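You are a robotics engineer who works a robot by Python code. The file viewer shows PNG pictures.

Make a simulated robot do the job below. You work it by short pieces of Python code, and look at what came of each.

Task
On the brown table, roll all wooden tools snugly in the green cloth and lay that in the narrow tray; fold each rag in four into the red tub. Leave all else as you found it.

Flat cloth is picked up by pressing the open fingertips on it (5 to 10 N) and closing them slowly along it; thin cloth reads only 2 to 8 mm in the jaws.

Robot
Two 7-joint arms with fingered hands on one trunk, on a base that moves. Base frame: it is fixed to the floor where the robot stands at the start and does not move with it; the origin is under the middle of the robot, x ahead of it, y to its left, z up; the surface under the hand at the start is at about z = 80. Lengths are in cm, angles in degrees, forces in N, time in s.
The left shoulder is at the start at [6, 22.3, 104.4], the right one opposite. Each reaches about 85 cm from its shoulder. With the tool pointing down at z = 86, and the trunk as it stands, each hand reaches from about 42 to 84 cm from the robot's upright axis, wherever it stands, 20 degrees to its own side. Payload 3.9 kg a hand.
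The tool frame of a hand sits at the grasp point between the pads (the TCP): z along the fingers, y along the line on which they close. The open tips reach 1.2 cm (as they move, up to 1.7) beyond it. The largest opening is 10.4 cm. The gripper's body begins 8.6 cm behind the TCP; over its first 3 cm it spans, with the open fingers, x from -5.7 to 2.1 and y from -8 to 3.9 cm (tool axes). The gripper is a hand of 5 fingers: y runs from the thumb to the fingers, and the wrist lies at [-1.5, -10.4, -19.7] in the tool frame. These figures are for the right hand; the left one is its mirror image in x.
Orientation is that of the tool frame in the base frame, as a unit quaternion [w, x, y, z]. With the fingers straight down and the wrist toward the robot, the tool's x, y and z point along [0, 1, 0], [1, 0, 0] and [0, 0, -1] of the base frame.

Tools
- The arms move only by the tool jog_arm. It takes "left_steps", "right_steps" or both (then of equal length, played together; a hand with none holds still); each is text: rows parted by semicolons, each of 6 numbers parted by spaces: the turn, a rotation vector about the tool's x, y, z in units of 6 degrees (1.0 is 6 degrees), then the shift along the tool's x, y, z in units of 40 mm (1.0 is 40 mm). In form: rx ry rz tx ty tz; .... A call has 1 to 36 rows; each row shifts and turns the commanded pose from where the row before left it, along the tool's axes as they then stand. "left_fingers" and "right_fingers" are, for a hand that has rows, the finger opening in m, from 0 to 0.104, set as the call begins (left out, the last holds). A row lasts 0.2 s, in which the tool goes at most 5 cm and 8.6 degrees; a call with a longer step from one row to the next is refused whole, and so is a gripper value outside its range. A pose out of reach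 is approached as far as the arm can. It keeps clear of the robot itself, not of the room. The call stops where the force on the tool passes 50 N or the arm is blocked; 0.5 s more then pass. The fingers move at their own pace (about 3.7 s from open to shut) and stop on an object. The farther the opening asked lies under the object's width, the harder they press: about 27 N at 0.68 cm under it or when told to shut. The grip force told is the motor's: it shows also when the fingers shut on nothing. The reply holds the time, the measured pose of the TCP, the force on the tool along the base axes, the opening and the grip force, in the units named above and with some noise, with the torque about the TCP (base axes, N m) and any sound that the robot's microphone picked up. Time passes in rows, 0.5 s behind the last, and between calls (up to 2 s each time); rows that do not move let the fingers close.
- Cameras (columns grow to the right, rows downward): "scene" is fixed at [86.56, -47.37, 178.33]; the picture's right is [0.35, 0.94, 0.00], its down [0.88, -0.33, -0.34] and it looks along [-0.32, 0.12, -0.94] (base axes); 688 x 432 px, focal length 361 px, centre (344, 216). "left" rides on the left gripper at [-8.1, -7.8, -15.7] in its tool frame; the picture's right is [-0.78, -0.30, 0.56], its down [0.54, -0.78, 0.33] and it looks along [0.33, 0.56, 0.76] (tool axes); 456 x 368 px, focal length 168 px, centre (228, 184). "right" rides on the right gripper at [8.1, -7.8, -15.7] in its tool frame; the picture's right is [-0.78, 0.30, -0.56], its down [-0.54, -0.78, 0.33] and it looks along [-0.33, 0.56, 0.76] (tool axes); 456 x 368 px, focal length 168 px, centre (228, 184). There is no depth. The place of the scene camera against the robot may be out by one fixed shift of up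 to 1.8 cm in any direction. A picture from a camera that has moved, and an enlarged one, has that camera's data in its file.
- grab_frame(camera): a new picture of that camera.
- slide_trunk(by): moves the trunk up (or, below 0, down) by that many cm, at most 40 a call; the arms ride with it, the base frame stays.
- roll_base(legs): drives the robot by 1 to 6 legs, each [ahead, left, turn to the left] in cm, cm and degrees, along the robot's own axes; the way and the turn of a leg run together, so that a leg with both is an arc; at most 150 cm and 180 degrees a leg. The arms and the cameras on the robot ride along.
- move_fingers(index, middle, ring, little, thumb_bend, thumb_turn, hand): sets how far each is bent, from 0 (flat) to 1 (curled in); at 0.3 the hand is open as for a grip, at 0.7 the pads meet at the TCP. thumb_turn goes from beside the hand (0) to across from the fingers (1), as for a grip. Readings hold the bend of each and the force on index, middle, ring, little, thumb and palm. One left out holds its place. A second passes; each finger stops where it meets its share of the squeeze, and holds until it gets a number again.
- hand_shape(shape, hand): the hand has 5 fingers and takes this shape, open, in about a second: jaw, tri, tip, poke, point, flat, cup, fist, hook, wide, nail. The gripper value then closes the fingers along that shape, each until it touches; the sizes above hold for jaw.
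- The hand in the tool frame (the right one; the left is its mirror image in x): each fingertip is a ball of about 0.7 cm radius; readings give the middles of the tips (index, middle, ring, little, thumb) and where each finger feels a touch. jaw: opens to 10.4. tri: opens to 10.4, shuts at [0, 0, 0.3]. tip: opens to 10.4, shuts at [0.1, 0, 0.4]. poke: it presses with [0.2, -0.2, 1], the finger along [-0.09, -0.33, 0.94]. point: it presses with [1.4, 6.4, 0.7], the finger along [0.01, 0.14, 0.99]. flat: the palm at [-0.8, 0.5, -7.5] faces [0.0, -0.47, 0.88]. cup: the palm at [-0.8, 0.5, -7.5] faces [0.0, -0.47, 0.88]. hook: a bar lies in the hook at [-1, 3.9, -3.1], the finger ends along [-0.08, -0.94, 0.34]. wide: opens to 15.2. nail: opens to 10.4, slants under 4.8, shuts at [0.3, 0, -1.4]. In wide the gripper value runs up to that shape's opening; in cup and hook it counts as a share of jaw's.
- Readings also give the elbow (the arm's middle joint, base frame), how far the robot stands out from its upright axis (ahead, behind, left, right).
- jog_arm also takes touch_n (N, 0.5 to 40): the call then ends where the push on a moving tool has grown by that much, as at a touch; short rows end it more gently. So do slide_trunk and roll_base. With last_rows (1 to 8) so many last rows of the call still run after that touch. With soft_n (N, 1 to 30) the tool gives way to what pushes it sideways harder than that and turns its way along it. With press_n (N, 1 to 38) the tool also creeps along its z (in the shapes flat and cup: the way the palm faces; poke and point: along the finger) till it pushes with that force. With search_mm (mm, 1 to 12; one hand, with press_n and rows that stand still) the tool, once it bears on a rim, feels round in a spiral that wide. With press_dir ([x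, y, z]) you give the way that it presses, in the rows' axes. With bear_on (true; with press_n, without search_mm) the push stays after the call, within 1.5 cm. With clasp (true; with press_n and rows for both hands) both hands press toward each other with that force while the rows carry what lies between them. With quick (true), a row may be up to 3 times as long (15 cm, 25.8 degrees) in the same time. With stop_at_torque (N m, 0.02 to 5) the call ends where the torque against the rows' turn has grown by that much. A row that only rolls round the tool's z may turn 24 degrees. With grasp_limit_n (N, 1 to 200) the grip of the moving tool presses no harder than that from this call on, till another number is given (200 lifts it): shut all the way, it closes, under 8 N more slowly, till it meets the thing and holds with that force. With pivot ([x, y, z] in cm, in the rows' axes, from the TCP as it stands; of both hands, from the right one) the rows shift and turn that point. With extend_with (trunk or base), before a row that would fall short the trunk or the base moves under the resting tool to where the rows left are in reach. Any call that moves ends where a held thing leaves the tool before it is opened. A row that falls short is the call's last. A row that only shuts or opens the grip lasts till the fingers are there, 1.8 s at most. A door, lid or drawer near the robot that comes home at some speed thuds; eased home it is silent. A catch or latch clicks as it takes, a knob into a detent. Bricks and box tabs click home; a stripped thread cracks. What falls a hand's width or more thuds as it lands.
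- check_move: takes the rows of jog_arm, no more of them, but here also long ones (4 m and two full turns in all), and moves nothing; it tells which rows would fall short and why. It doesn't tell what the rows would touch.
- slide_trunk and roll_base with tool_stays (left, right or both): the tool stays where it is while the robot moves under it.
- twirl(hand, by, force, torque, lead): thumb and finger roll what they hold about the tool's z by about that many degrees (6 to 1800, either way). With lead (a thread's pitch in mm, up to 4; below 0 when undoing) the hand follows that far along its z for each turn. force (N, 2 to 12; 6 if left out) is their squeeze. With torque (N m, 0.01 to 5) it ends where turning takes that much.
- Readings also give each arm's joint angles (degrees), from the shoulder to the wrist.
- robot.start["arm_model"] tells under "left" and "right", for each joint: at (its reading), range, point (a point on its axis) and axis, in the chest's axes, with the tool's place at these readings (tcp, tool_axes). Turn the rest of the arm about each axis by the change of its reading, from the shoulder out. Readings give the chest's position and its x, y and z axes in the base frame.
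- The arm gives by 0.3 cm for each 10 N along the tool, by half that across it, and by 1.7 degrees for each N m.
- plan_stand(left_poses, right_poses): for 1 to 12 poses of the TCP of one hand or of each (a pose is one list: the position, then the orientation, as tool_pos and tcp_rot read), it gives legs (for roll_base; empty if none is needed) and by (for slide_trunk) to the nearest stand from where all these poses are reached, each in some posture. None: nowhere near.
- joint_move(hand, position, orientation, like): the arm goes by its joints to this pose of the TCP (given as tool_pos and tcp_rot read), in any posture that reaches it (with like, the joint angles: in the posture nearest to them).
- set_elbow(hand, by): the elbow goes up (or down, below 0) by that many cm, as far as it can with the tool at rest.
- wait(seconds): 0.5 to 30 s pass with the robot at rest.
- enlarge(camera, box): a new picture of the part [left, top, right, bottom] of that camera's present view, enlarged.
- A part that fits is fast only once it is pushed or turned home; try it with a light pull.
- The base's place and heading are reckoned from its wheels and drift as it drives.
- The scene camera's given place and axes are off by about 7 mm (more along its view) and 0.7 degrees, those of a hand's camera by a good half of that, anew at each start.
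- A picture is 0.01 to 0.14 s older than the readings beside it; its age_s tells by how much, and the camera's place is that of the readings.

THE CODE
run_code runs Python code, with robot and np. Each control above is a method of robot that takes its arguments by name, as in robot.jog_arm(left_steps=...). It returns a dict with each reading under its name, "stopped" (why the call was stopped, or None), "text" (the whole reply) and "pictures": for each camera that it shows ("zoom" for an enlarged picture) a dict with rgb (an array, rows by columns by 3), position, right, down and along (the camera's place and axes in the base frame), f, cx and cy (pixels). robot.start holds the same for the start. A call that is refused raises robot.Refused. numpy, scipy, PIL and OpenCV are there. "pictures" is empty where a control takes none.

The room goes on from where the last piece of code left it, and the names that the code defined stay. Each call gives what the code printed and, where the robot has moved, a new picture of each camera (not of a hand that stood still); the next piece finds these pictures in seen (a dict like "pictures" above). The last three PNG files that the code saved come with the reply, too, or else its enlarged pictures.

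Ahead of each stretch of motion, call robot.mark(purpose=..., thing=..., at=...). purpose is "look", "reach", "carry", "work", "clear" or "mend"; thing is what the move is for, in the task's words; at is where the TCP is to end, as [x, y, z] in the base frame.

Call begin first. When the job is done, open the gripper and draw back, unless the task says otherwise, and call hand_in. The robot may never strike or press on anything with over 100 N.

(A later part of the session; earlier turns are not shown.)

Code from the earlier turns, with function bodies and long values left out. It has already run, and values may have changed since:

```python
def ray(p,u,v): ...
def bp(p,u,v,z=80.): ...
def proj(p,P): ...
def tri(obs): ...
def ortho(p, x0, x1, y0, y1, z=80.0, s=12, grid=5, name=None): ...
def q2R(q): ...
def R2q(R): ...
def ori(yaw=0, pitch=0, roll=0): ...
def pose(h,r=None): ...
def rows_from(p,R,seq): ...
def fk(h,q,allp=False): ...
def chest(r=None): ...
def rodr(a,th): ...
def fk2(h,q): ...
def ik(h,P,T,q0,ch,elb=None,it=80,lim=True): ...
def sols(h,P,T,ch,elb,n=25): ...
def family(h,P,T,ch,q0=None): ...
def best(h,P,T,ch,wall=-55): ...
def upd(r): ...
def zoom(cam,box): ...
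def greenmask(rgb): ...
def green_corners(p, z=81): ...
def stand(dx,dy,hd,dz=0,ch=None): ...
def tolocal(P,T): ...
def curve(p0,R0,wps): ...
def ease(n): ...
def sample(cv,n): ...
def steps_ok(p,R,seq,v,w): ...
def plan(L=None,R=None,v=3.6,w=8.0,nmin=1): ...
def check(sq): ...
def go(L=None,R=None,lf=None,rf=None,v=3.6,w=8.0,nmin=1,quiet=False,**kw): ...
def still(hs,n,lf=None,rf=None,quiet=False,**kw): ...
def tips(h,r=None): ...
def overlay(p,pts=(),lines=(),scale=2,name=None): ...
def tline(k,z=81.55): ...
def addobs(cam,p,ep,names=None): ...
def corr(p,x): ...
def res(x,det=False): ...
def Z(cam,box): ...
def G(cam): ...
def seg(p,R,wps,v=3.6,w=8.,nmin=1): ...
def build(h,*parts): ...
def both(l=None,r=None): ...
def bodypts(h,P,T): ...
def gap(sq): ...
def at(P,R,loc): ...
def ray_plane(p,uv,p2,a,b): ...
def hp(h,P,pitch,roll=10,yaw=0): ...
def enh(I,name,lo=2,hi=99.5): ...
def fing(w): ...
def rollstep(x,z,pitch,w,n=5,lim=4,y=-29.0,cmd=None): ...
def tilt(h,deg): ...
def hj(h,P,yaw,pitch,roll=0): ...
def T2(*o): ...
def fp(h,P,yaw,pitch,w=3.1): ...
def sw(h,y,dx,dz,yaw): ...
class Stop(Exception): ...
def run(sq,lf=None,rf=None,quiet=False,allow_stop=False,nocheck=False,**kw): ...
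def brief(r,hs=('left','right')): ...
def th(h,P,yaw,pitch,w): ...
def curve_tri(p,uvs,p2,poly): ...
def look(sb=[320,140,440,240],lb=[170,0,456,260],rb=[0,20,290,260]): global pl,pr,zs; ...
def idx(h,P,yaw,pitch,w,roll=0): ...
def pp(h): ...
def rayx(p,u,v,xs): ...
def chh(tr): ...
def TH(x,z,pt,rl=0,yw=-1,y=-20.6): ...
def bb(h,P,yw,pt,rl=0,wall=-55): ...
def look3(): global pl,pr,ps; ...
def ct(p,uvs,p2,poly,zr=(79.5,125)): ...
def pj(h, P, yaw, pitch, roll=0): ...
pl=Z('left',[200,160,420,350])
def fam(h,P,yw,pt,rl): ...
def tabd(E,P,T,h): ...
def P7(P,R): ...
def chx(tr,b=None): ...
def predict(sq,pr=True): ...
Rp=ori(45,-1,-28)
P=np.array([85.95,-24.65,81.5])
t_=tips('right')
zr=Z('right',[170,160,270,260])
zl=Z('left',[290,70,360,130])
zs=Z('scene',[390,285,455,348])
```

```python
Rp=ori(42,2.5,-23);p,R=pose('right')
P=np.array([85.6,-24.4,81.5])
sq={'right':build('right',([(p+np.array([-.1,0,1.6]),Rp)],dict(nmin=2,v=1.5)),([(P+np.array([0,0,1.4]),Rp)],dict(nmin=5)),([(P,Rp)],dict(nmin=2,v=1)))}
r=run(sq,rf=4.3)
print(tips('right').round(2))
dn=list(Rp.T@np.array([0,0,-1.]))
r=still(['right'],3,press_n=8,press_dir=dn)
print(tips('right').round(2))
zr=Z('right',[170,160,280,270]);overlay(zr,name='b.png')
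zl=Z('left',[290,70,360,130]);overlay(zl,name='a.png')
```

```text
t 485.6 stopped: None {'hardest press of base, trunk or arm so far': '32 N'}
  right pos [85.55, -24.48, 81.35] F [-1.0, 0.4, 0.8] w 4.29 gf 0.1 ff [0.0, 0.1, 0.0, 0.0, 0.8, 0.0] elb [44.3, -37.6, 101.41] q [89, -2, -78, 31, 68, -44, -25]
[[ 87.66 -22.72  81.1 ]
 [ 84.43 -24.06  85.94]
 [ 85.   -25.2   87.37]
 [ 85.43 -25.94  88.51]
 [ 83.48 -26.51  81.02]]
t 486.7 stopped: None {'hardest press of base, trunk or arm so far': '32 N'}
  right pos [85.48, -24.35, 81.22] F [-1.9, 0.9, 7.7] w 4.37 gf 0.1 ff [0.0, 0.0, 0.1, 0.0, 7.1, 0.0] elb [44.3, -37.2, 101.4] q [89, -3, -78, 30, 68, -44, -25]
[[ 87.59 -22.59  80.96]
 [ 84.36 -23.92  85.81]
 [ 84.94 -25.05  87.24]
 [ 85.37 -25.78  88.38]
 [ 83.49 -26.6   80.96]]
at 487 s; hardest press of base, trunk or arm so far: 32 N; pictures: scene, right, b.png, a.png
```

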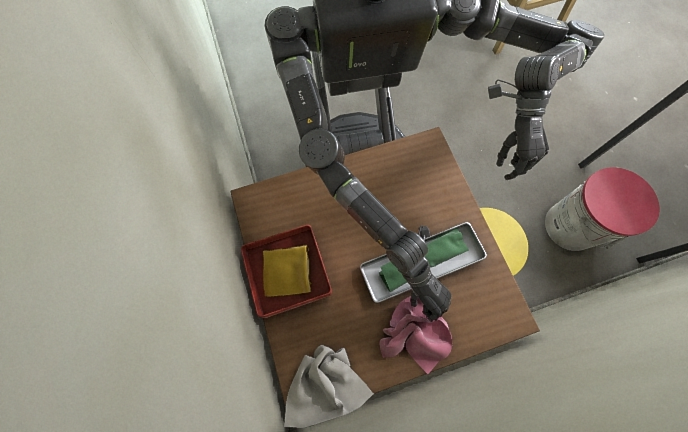

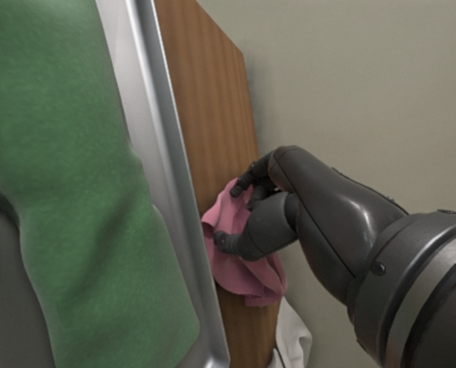

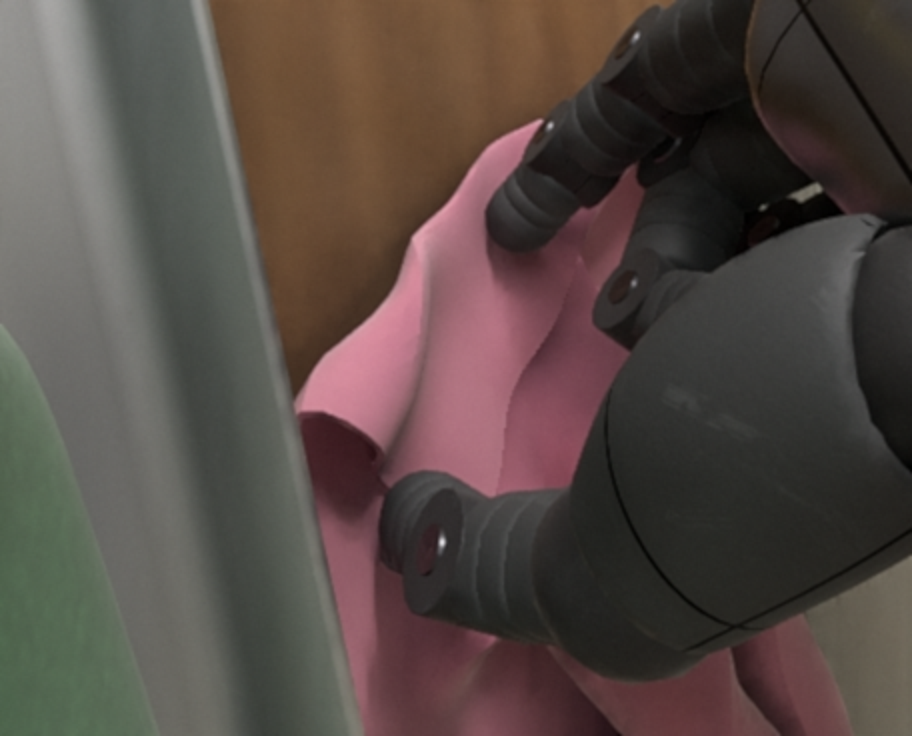

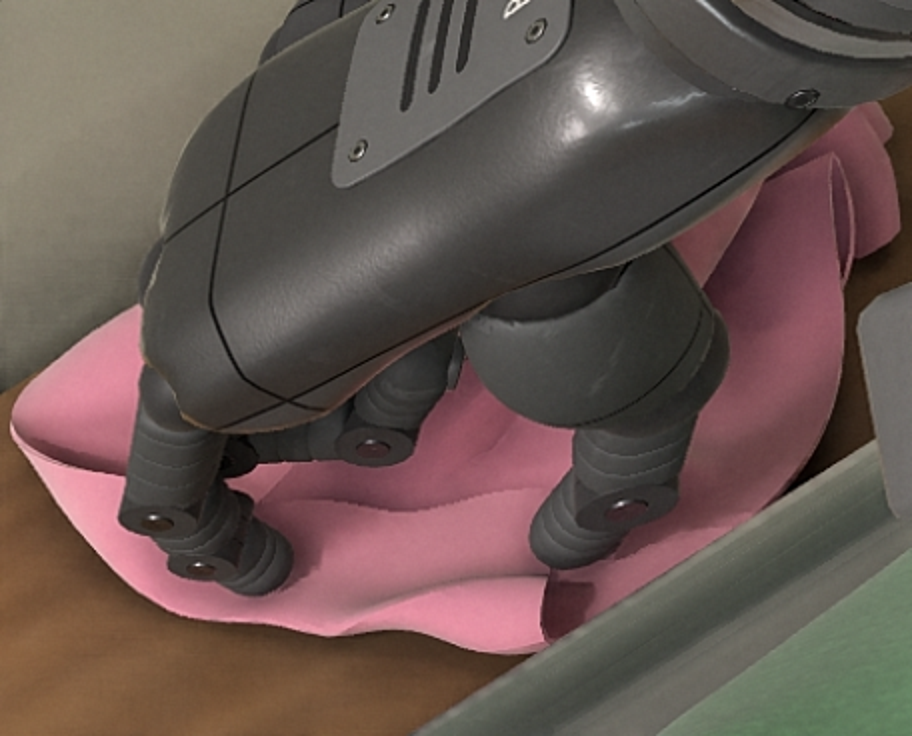

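```python
p,R=pose('right');Rp=ori(42,0.2,-23.5)
th=tips('right')[4];loc=R.T@(th-p)
r=run({'right':build('right',([(at(th,Rp,loc),Rp)],dict(nmin=1)),2)},press_n=9,press_dir=list(R.T@np.array([0,0,-1.])))
print(tips('right').round(2))
```

```text
t 487.9 stopped: None {'hardest press of base, trunk or arm so far': '32 N'}
  right pos [85.56, -24.47, 81.18] F [-0.7, 0.5, 8.5] w 4.35 gf 0.2 ff [0.1, 0.1, 0.0, 0.0, 6.4, 0.0] elb [44.4, -35.9, 101.8] q [90, -5, -78, 26, 68, -45, -26]
[[ 87.69 -22.76  80.84]
 [ 84.52 -23.89  85.77]
 [ 85.1  -24.99  87.23]
 [ 85.53 -25.7   88.38]
 [ 83.53 -26.54  80.98]]
at 488 s; hardest press of base, trunk or arm so far: 32 N; pictures: scene
```

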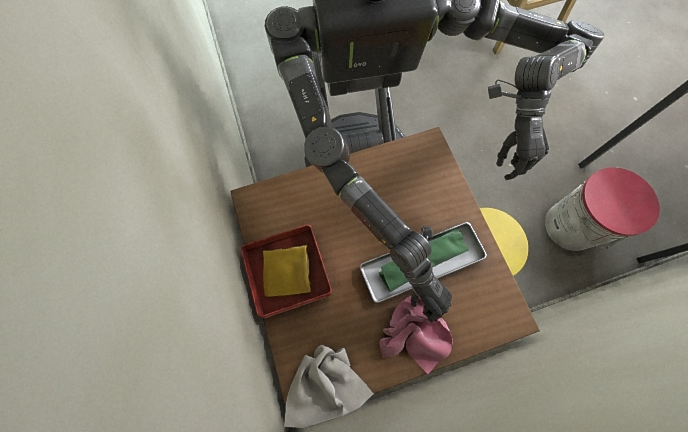

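```python
p,R=pose('right')
r=still(['right'],12,rf=0,press_n=9,press_dir=list(R.T@np.array([0,0,-1.])),grasp_limit_n=12)
t_=tips('right');print(t_.round(2),np.linalg.norm(t_[0]-t_[4]))
zr=Z('right',[170,160,270,260]);overlay(zr,name='b.png')
zl=Z('left',[290,70,360,130]);overlay(zl,name='a.png')
zs=Z('scene',[390,285,455,348]);overlay(zs,name='c.png')
```

```text
t 493.1 stopped: None {'hardest press of base, trunk or arm so far': '32 N'}
  right pos [85.58, -24.4, 81.21] F [-2.1, 0.8, 9.6] w 0.0 gf 12.7 ff [1.3, 0.1, 0.0, 0.0, 0.0, 0.1] elb [44.4, -36.0, 101.7] q [89, -5, -78, 27, 68, -44, -26]
[[ 85.97 -24.08  80.72]
 [ 84.36 -23.38  86.83]
 [ 84.98 -24.53  88.21]
 [ 85.54 -25.22  89.26]
 [ 85.29 -25.27  80.99]] 1.3987494414654795
at 493 s; hardest press of base, trunk or arm so far: 32 N; pictures: scene, right, b.png, a.png, c.png
```

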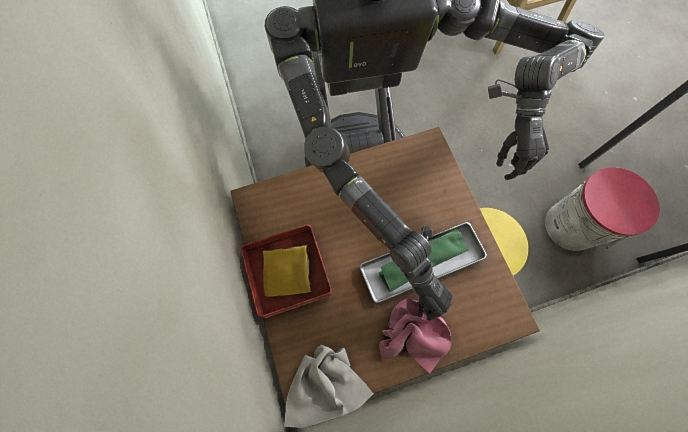

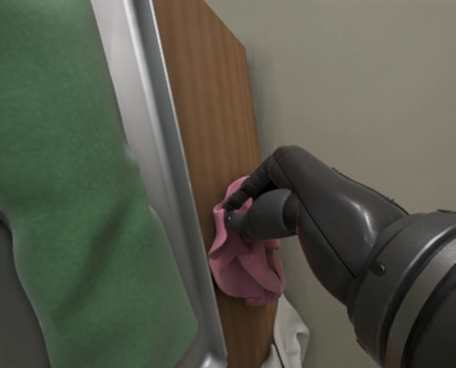

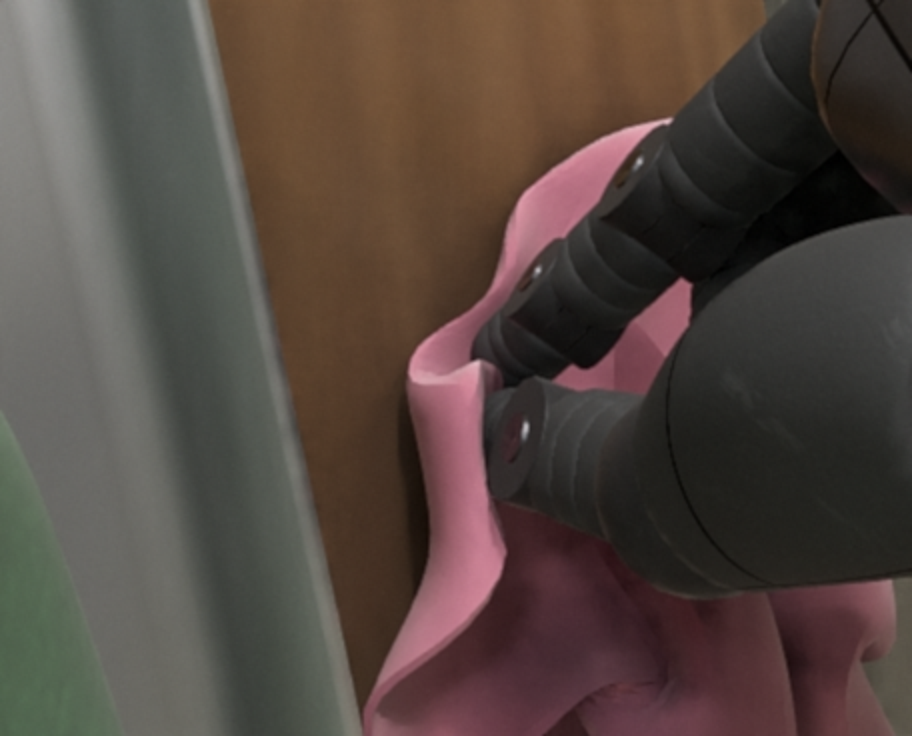

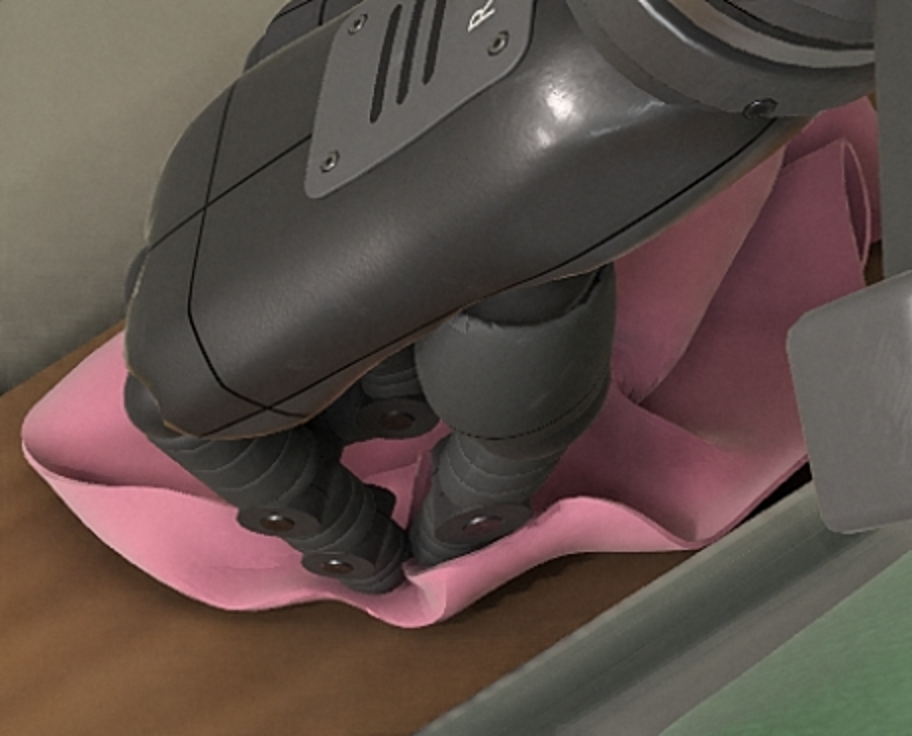

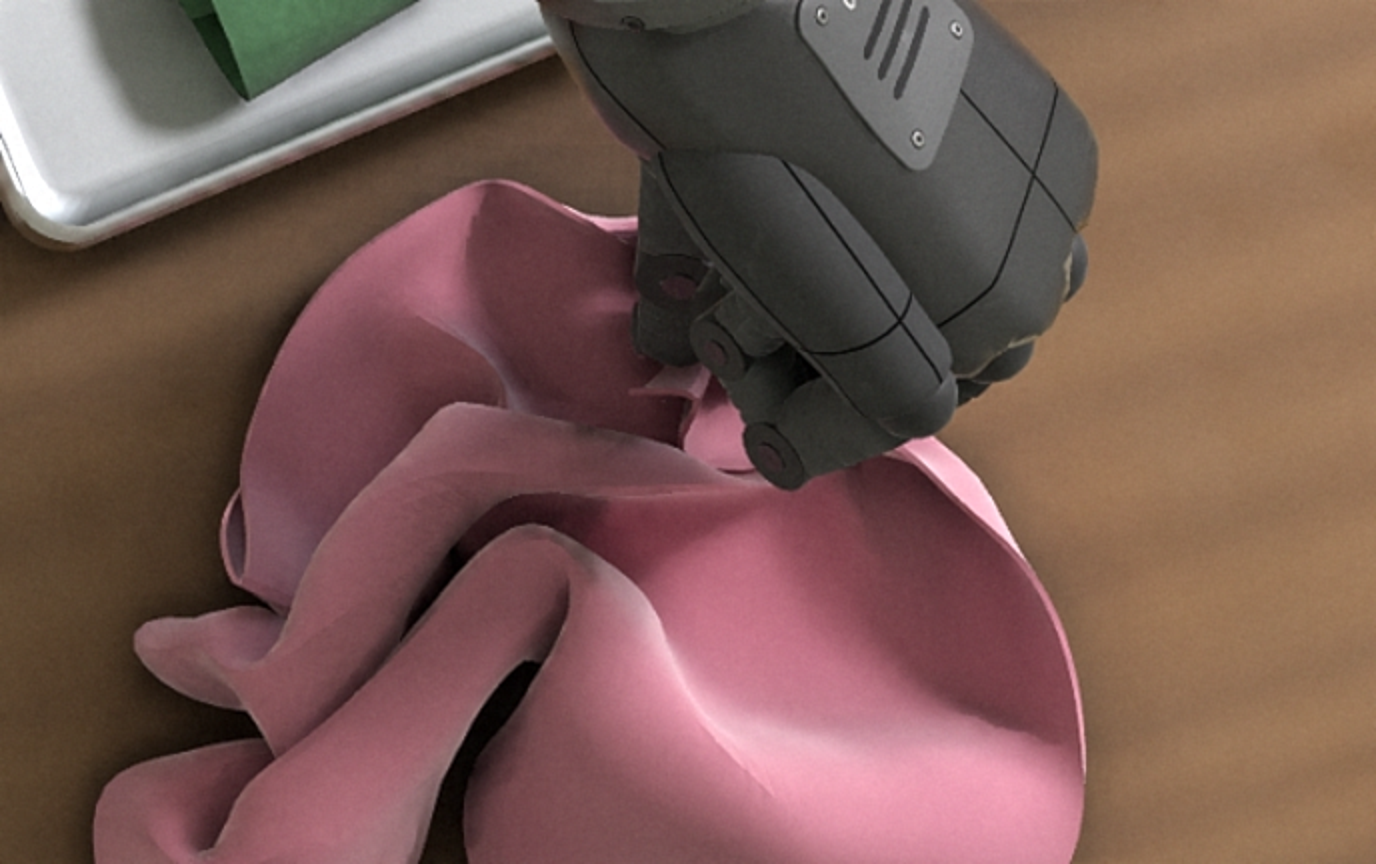

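```python
robot.mark(purpose='carry',thing='pink rag: lift it to hang free',at=[84,-26,114])
p,R=pose('right')
sq=plan(None,[(p+np.array([0,0,4]),ori(38,6,-20)),(np.array([85.5,-26,93]),ori(25,20,-10)),(np.array([84.5,-26,102]),ori(12,35,-3))],v=2.0,w=6);predict(sq)
r=run(sq)
t_=tips('right');print(np.linalg.norm(t_[0]-t_[4]))
look3();zs=Z('scene',[360,240,500,378]);overlay(zs,name='c.png')
```

```text
right n 13 err 0.0 margin 19.0 elb ymin -48.4 table 20.8 (now 20.2) end [ 93.  18. -69.  71.  37. -45.  39.] [ 42. -48. 104.]
t 496.2 stopped: None {'hardest press of base, trunk or arm so far': '32 N'}
  right pos [84.57, -26.17, 101.48] F [-0.5, 0.1, -0.8] w 0.0 gf 5.1 ff [0.0, 0.0, 0.0, 0.0, 0.0, 0.1] elb [41.7, -48.9, 104.3] q [93, 18, -70, 71, 37, -45, 39]
1.4289156728092842
at 496 s; hardest press of base, trunk or arm so far: 32 N; pictures: scene, right, a.png, b.png, c.png
```

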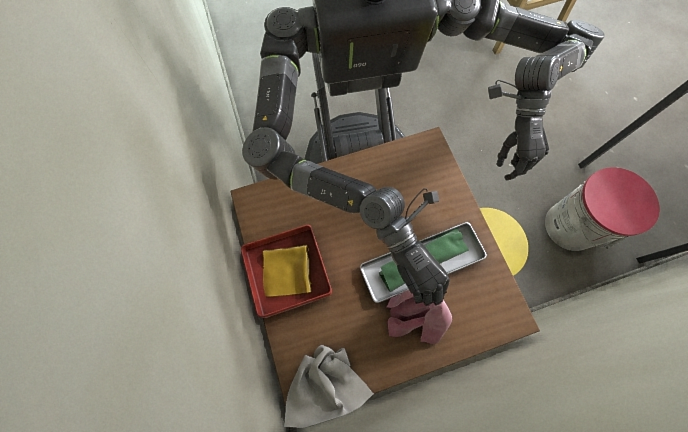

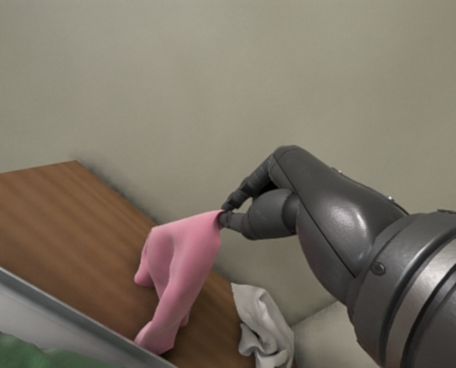

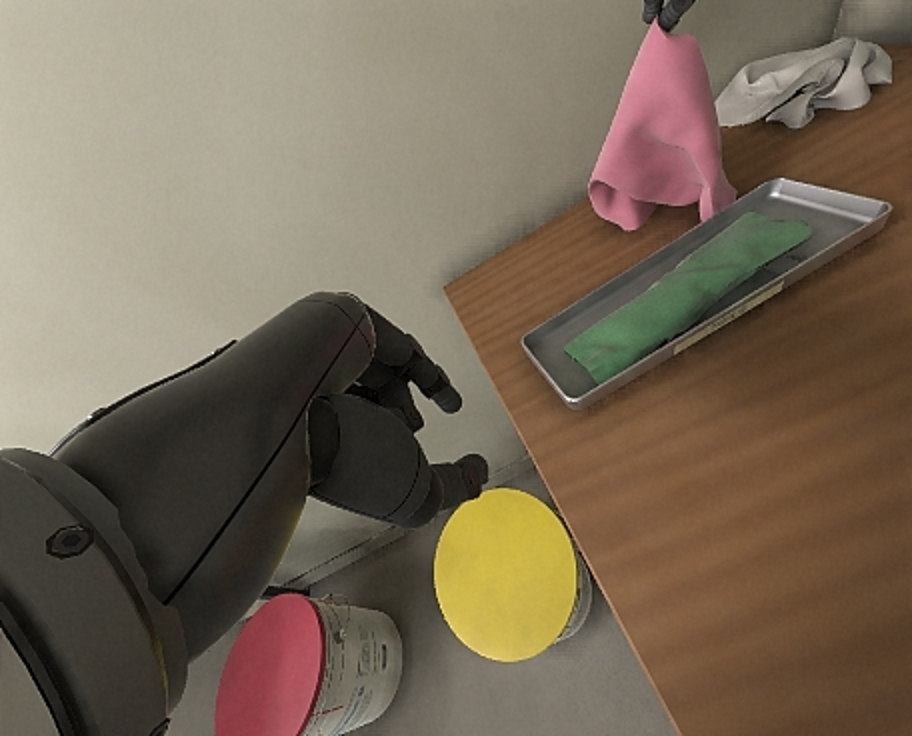

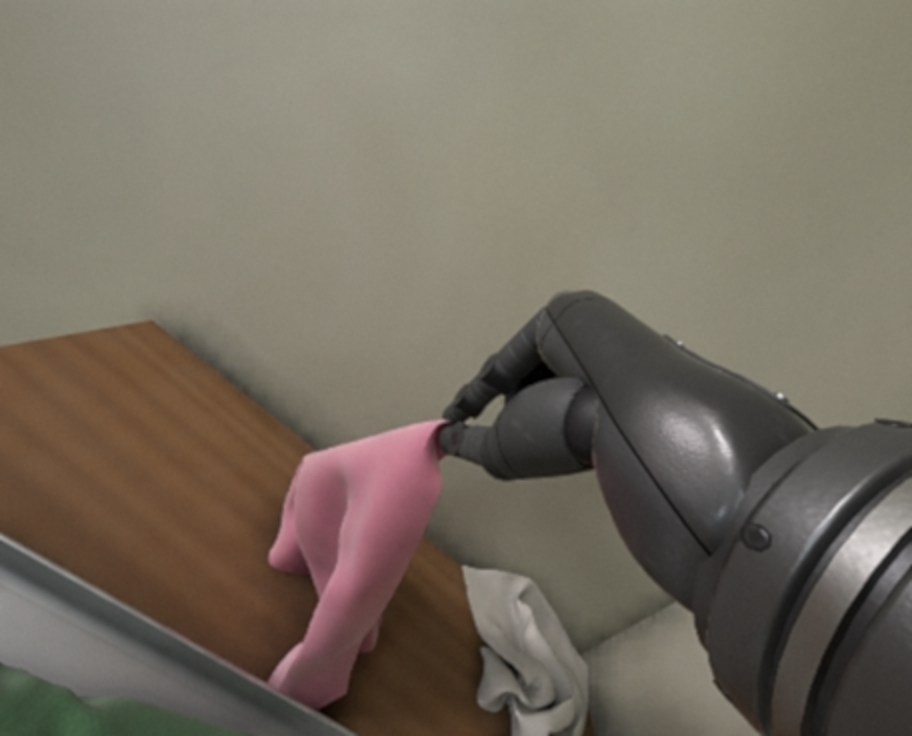

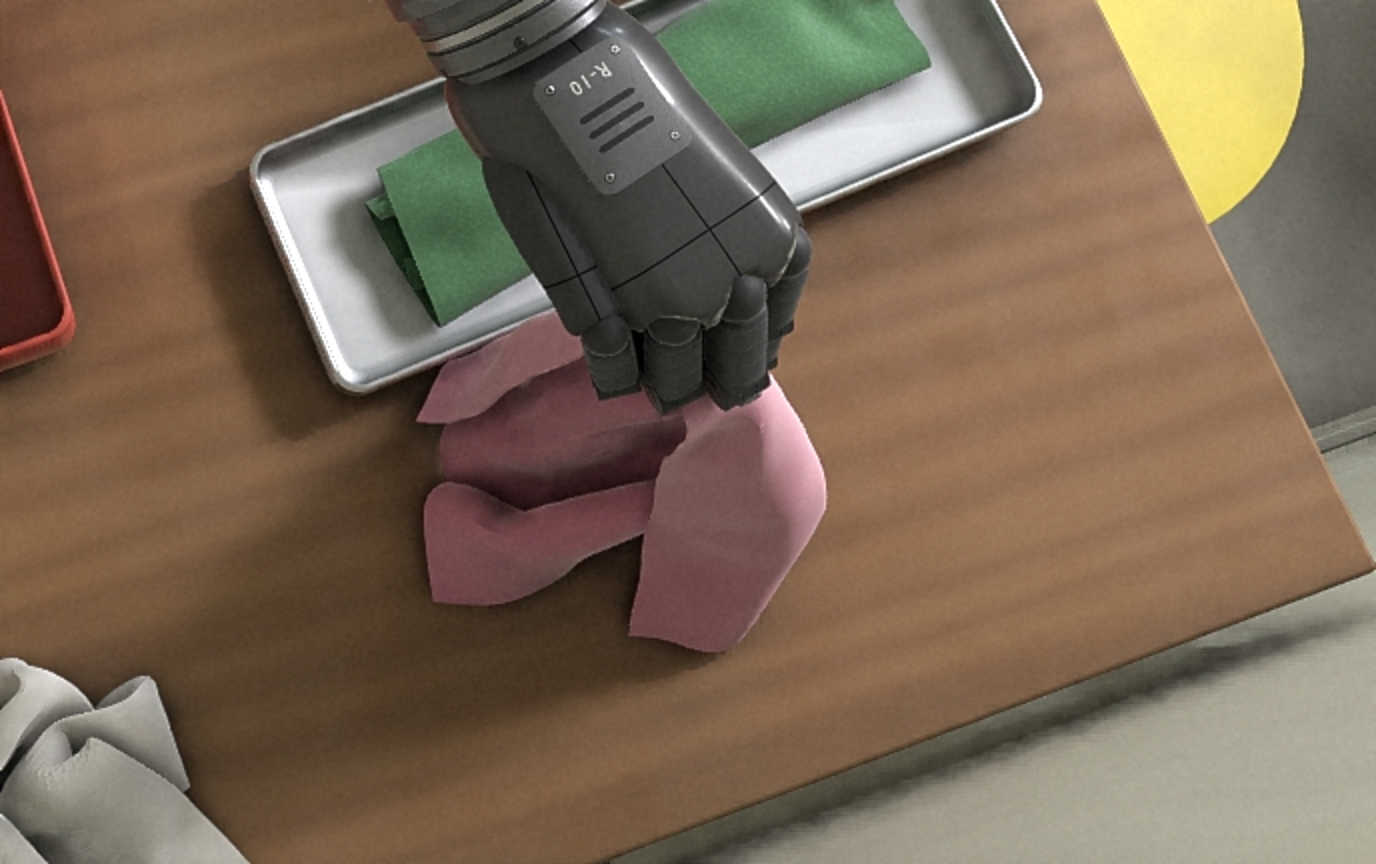

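```python
r=upd(robot.slide_trunk(by=12));brief(r,['left','right'])
ch=chest()
Rw=[(np.array([76,-25,119]),ori(10,44,0)),(np.array([64,-24,121]),ori(10,50,0))]
Lw=[(np.array([60,-2,107]),ori(-4,22,-36)),(np.array([58,-7,103]),ori(0,35,-60))]
sq=plan(Lw,Rw,v=2.2,w=6);predict(sq);print(gap(sq))
robot.mark(purpose='carry',thing='pink rag: bring it between the hands',at=[64,-24,121])
r=run(sq,lf=3.3)
look3();zs=Z('scene',[360,130,510,260]);overlay(zs,name='c.png')
```

```text
t 498.4 stopped: None {'hardest press of base, trunk or arm so far': '32 N'}
  left pos [62.02, 4.06, 108.92] F [-0.1, 0.2, -0.3] w 2.51 gf 0.1 ff [0.0, 0.0, 0.1, 0.0, 0.0, 0.0] elb [36.5, 33.5, 110.1] q [56, 58, -31, 124, 56, -85, 54]
  right pos [84.6, -26.1, 113.29] F [-0.8, 0.6, -1.1] w 0.0 gf 5.6 ff [0.1, 0.0, 0.0, 0.0, 0.0, 0.0] elb [39.5, -42.2, 111.6] q [75, 6, -43, 59, 29, -46, 16]
left n 13 err 0.0 margin 4.0 elb ymin 25.8 table 23.4 (now 43.0) end [ 10.  34. -29. 139. -16. -62. 107.] [25. 26. 92.]
right n 13 err 0.0 margin 24.0 elb ymin -48.2 table 23.8 (now 31.6) end [ 59.  19. -38. 120.  11. -73.  38.] [ 34. -48. 104.]
(np.float64(14.6), 12)
t 502.3 stopped: None {'hardest press of base, trunk or arm so far': '32 N'}
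  left pos [57.84, -7.0, 103.08] F [-0.2, -0.3, 0.1] w 3.02 gf 0.0 ff [0.0, 0.0, 0.0, 0.1, 0.0, 0.0] elb [25.0, 25.7, 92.2] q [10, 34, -28, 139, -15, -61, 106]
  right pos [64.06, -23.93, 121.22] F [-0.6, 0.3, -0.7] w 0.0 gf 5.0 ff [0.0, 0.0, 0.0, 0.1, 0.1, 0.1] elb [34.3, -48.2, 104.1] q [60, 18, -39, 119, 11, -74, 38]
at 503 s; hardest press of base, trunk or arm so far: 32 N; pictures: scene, right, left, a.png, b.png, c.png
```

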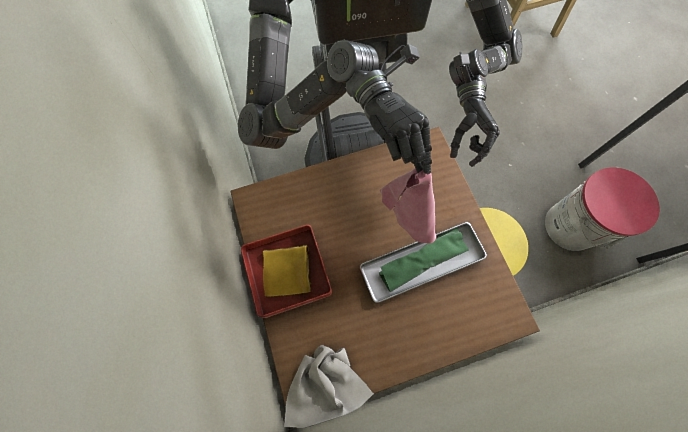

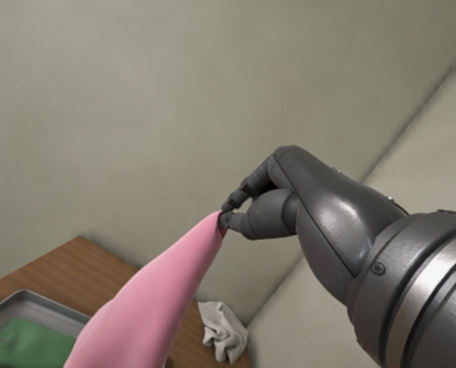

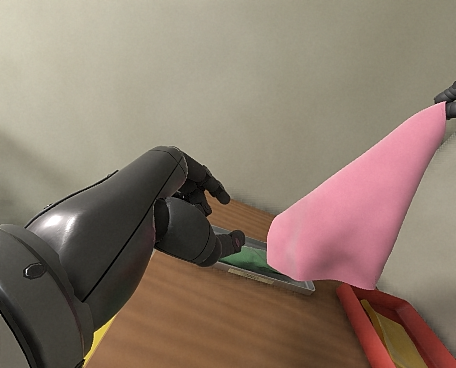

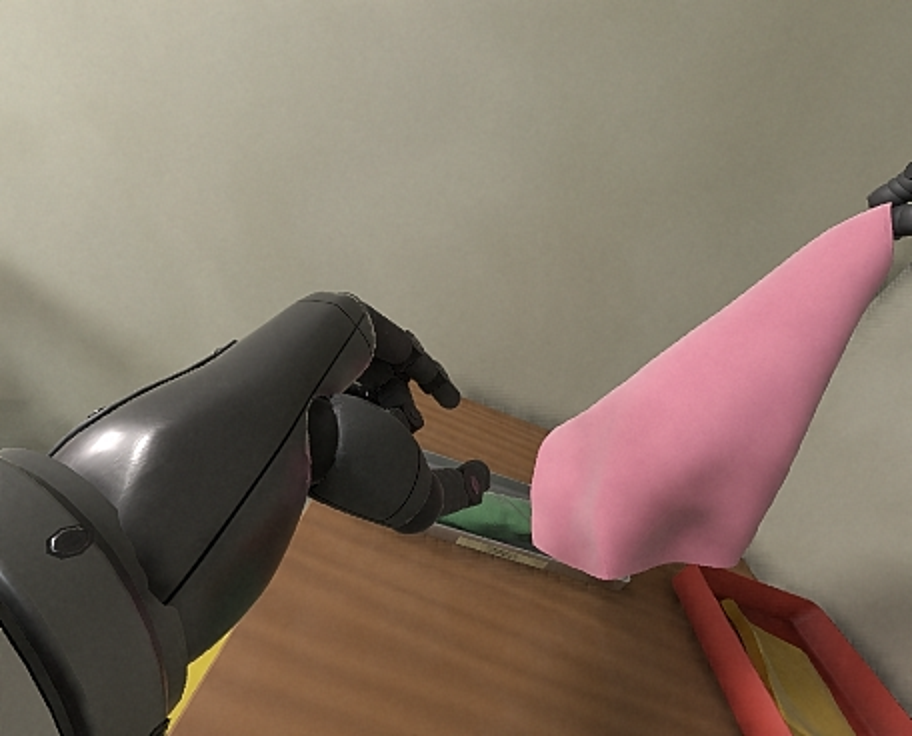

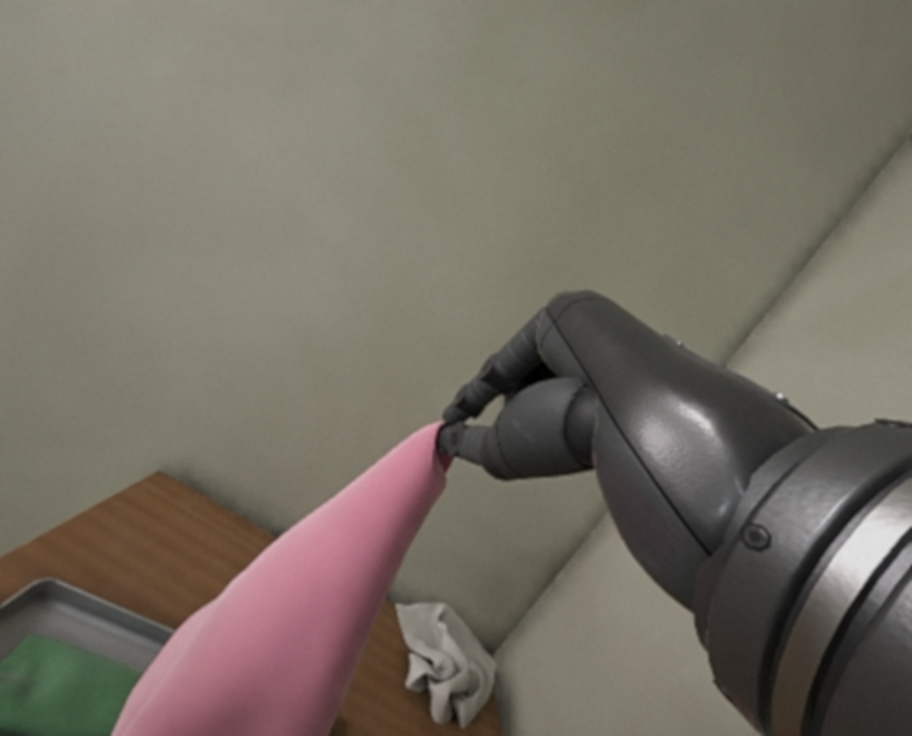

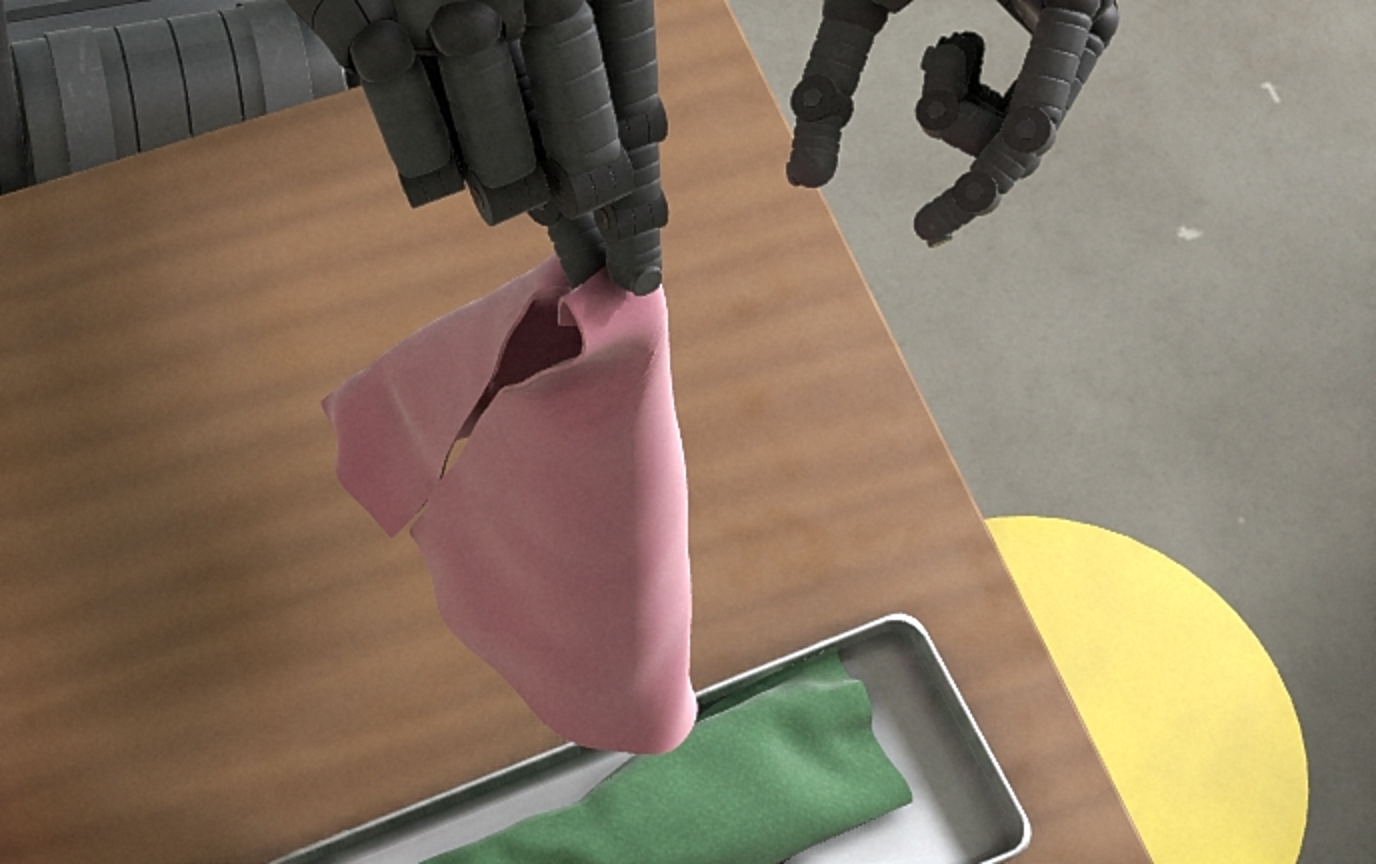

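```python
c1=pp('right');print(c1)
def onsph(p,u,v,rads,c=None):
    c=pp('right') if c is None else c
    o,d=ray(p,u/2,v/2);d=d/np.linalg.norm(d);out=[]
    for rr in rads:
        b=d@(o-c);D=b*b-((o-c)@(o-c)-rr*rr)
        out.append(None if D<0 else (o+d*(-b+np.sqrt(D))).round(1).tolist())
    return out
for uv in [(608,580),(535,545),(545,445),(735,567)]:print('L',uv,onsph(pl,*uv,(22,25,28,31)))
for uv in [(392,538),(412,532),(322,402),(340,475),(445,620),(560,735),(660,750),(695,715)]:print('S',uv,onsph(zs,*uv,(20,22,25,28)))
zl=Z('left',[250,190,390,310]);overlay(zl,name='a.png')
z2=Z('scene',[375,160,445,250]);overlay(z2,name='c.png')
zr=Z('right',[190,190,250,250]);overlay(zr,name='b.png')
```

```text
[ 64.25478057 -23.89591245 120.52653149]
L (608, 580) [None, [56.3, -19.2, 97.3], [59.9, -23.3, 92.9], [62.4, -26.2, 89.7]]
L (535, 545) [None, [53.4, -11.5, 101.7], [60.0, -16.5, 93.8], [63.3, -19.0, 89.9]]
L (545, 445) [[62.5, -14.1, 100.9], [68.7, -17.3, 96.8], [72.6, -19.4, 94.2], [76.0, -21.2, 92.0]]
L (735, 567) [[58.4, -27.9, 99.7], [61.2, -32.2, 97.2], [63.3, -35.7, 95.1], [65.3, -38.8, 93.3]]
S (392, 538) [[63.3, -27.5, 100.9], [62.7, -27.0, 98.8], [61.8, -26.2, 95.8], [60.9, -25.4, 92.8]]
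S (412, 532) [[63.3, -26.8, 100.8], [62.7, -26.2, 98.7], [61.8, -25.4, 95.7], [60.9, -24.6, 92.7]]
S (322, 402) [[58.2, -28.1, 101.9], [57.5, -27.6, 99.9], [56.4, -26.9, 97.0], [55.3, -26.1, 94.1]]
S (340, 475) [[60.7, -28.4, 101.4], [60.0, -27.9, 99.3], [59.0, -27.2, 96.3], [58.0, -26.4, 93.3]]
S (445, 620) [[66.7, -27.0, 100.9], [66.1, -26.4, 98.7], [65.3, -25.6, 95.6], [64.5, -24.8, 92.5]]
S (560, 735) [[71.9, -25.3, 102.1], [71.4, -24.6, 99.7], [70.8, -23.7, 96.4], [70.2, -22.7, 93.2]]
S (660, 750) [[73.6, -22.7, 102.9], [73.2, -22.0, 100.5], [72.6, -20.9, 97.2], [72.1, -19.8, 94.0]]
S (695, 715) [[72.9, -21.1, 102.7], [72.5, -20.3, 100.4], [71.9, -19.2, 97.2], [71.3, -18.1, 94.1]]
at 505 s; hardest press of base, trunk or arm so far: 32 N; pictures: a.png, c.png, b.png
```

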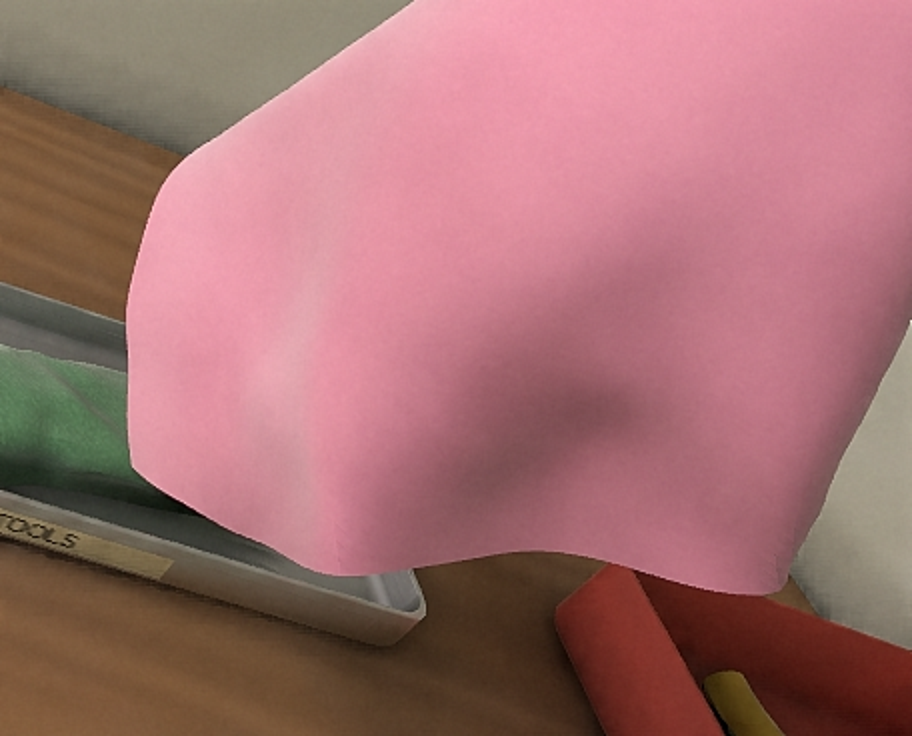

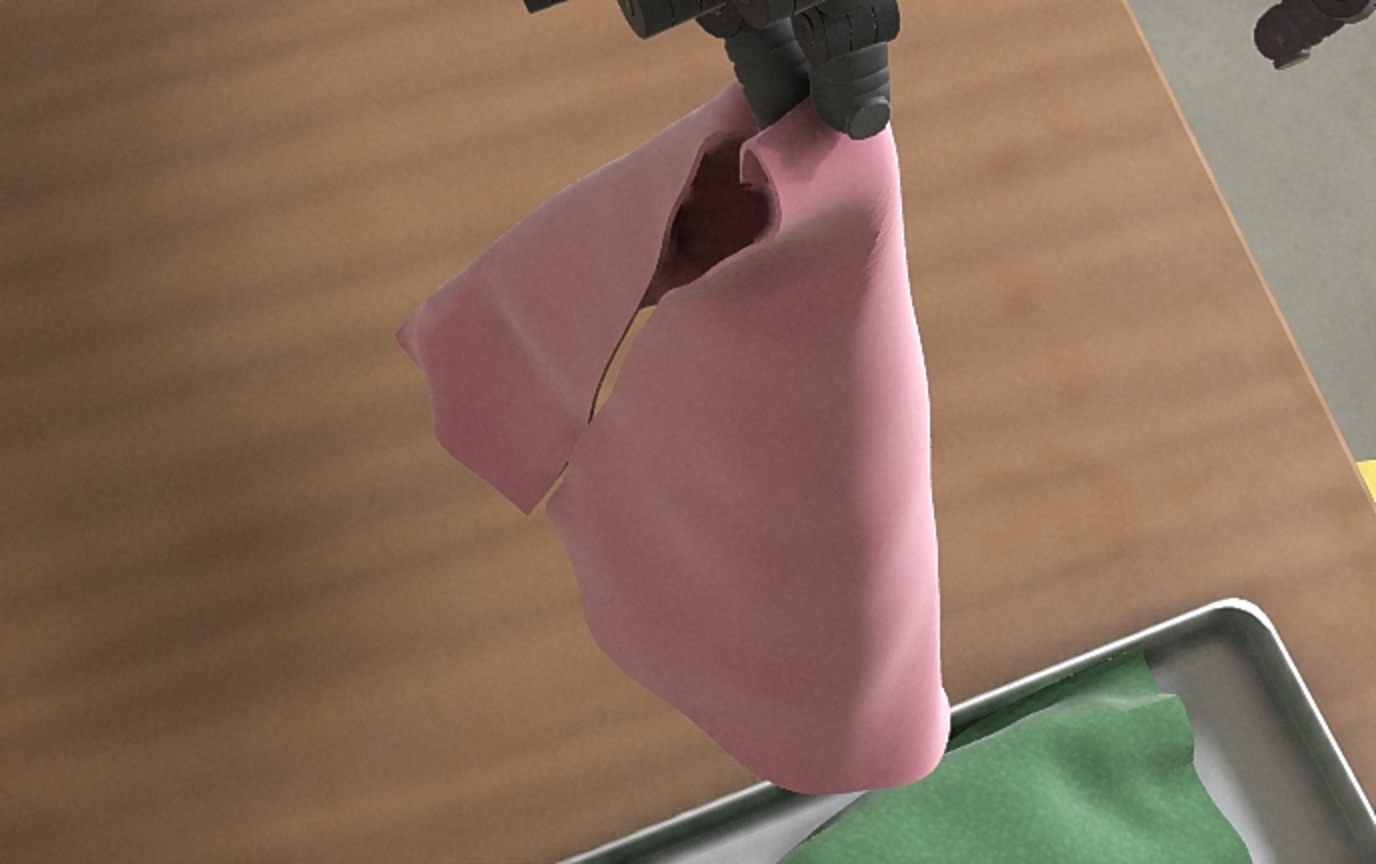

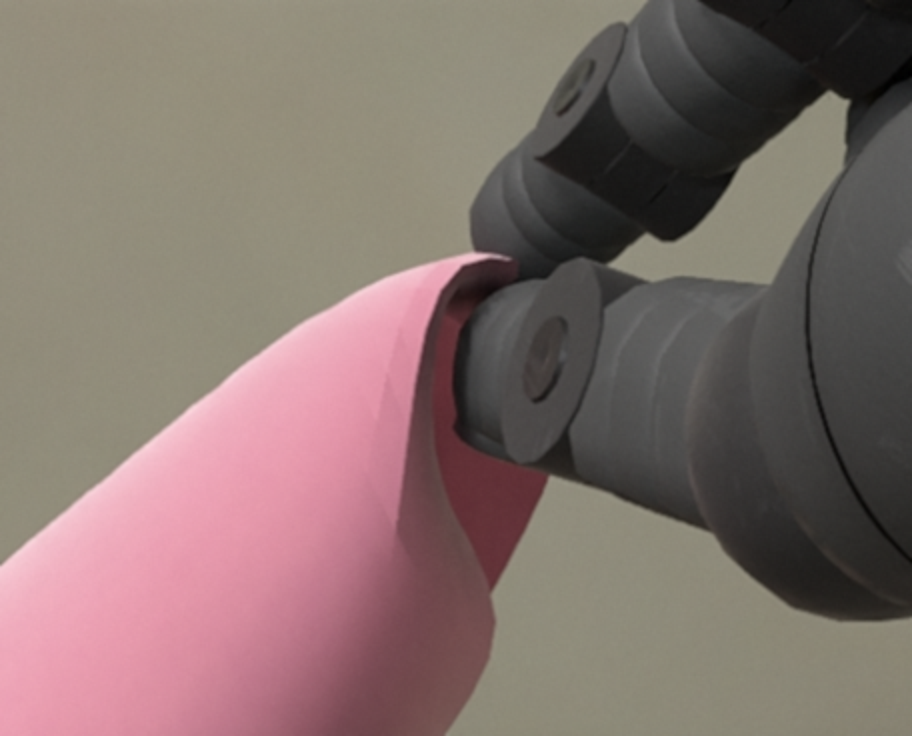

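```python
pl0=pl;zl0=zl
sq=plan([(np.array([64.5,-9.5,96.5]),ori(-45,35,-64))],None,v=2.4,w=7);predict(sq);print(gap(sq))
robot.mark(purpose='reach',thing='pink rag, lowest corner',at=[64.5,-9.5,96.5])
r=run(sq)
pl=G('left');overlay(pl,name='a.png')
zl=Z('left',[200,130,380,310]);overlay(zl,name='b.png')
```

```text
left n 8 err 0.0 margin 6.0 elb ymin 26.8 table 23.9 (now 23.6) end [ 65.  57. -89.  95.  32.  15. 103.] [ 38.  32. 110.]
(np.float64(15.3), 0)
t 507.9 stopped: None {'hardest press of base, trunk or arm so far': '32 N'}
  left pos [64.54, -9.55, 96.46] F [-0.9, -0.4, 0.7] w 3.02 gf 0.1 ff [0.0, 0.1, 0.0, 0.0, 0.0, 0.0] elb [37.7, 32.3, 109.8] q [62, 57, -85, 96, 29, 14, 105]
at 508 s; hardest press of base, trunk or arm so far: 32 N; pictures: scene, left, a.png, b.png
```

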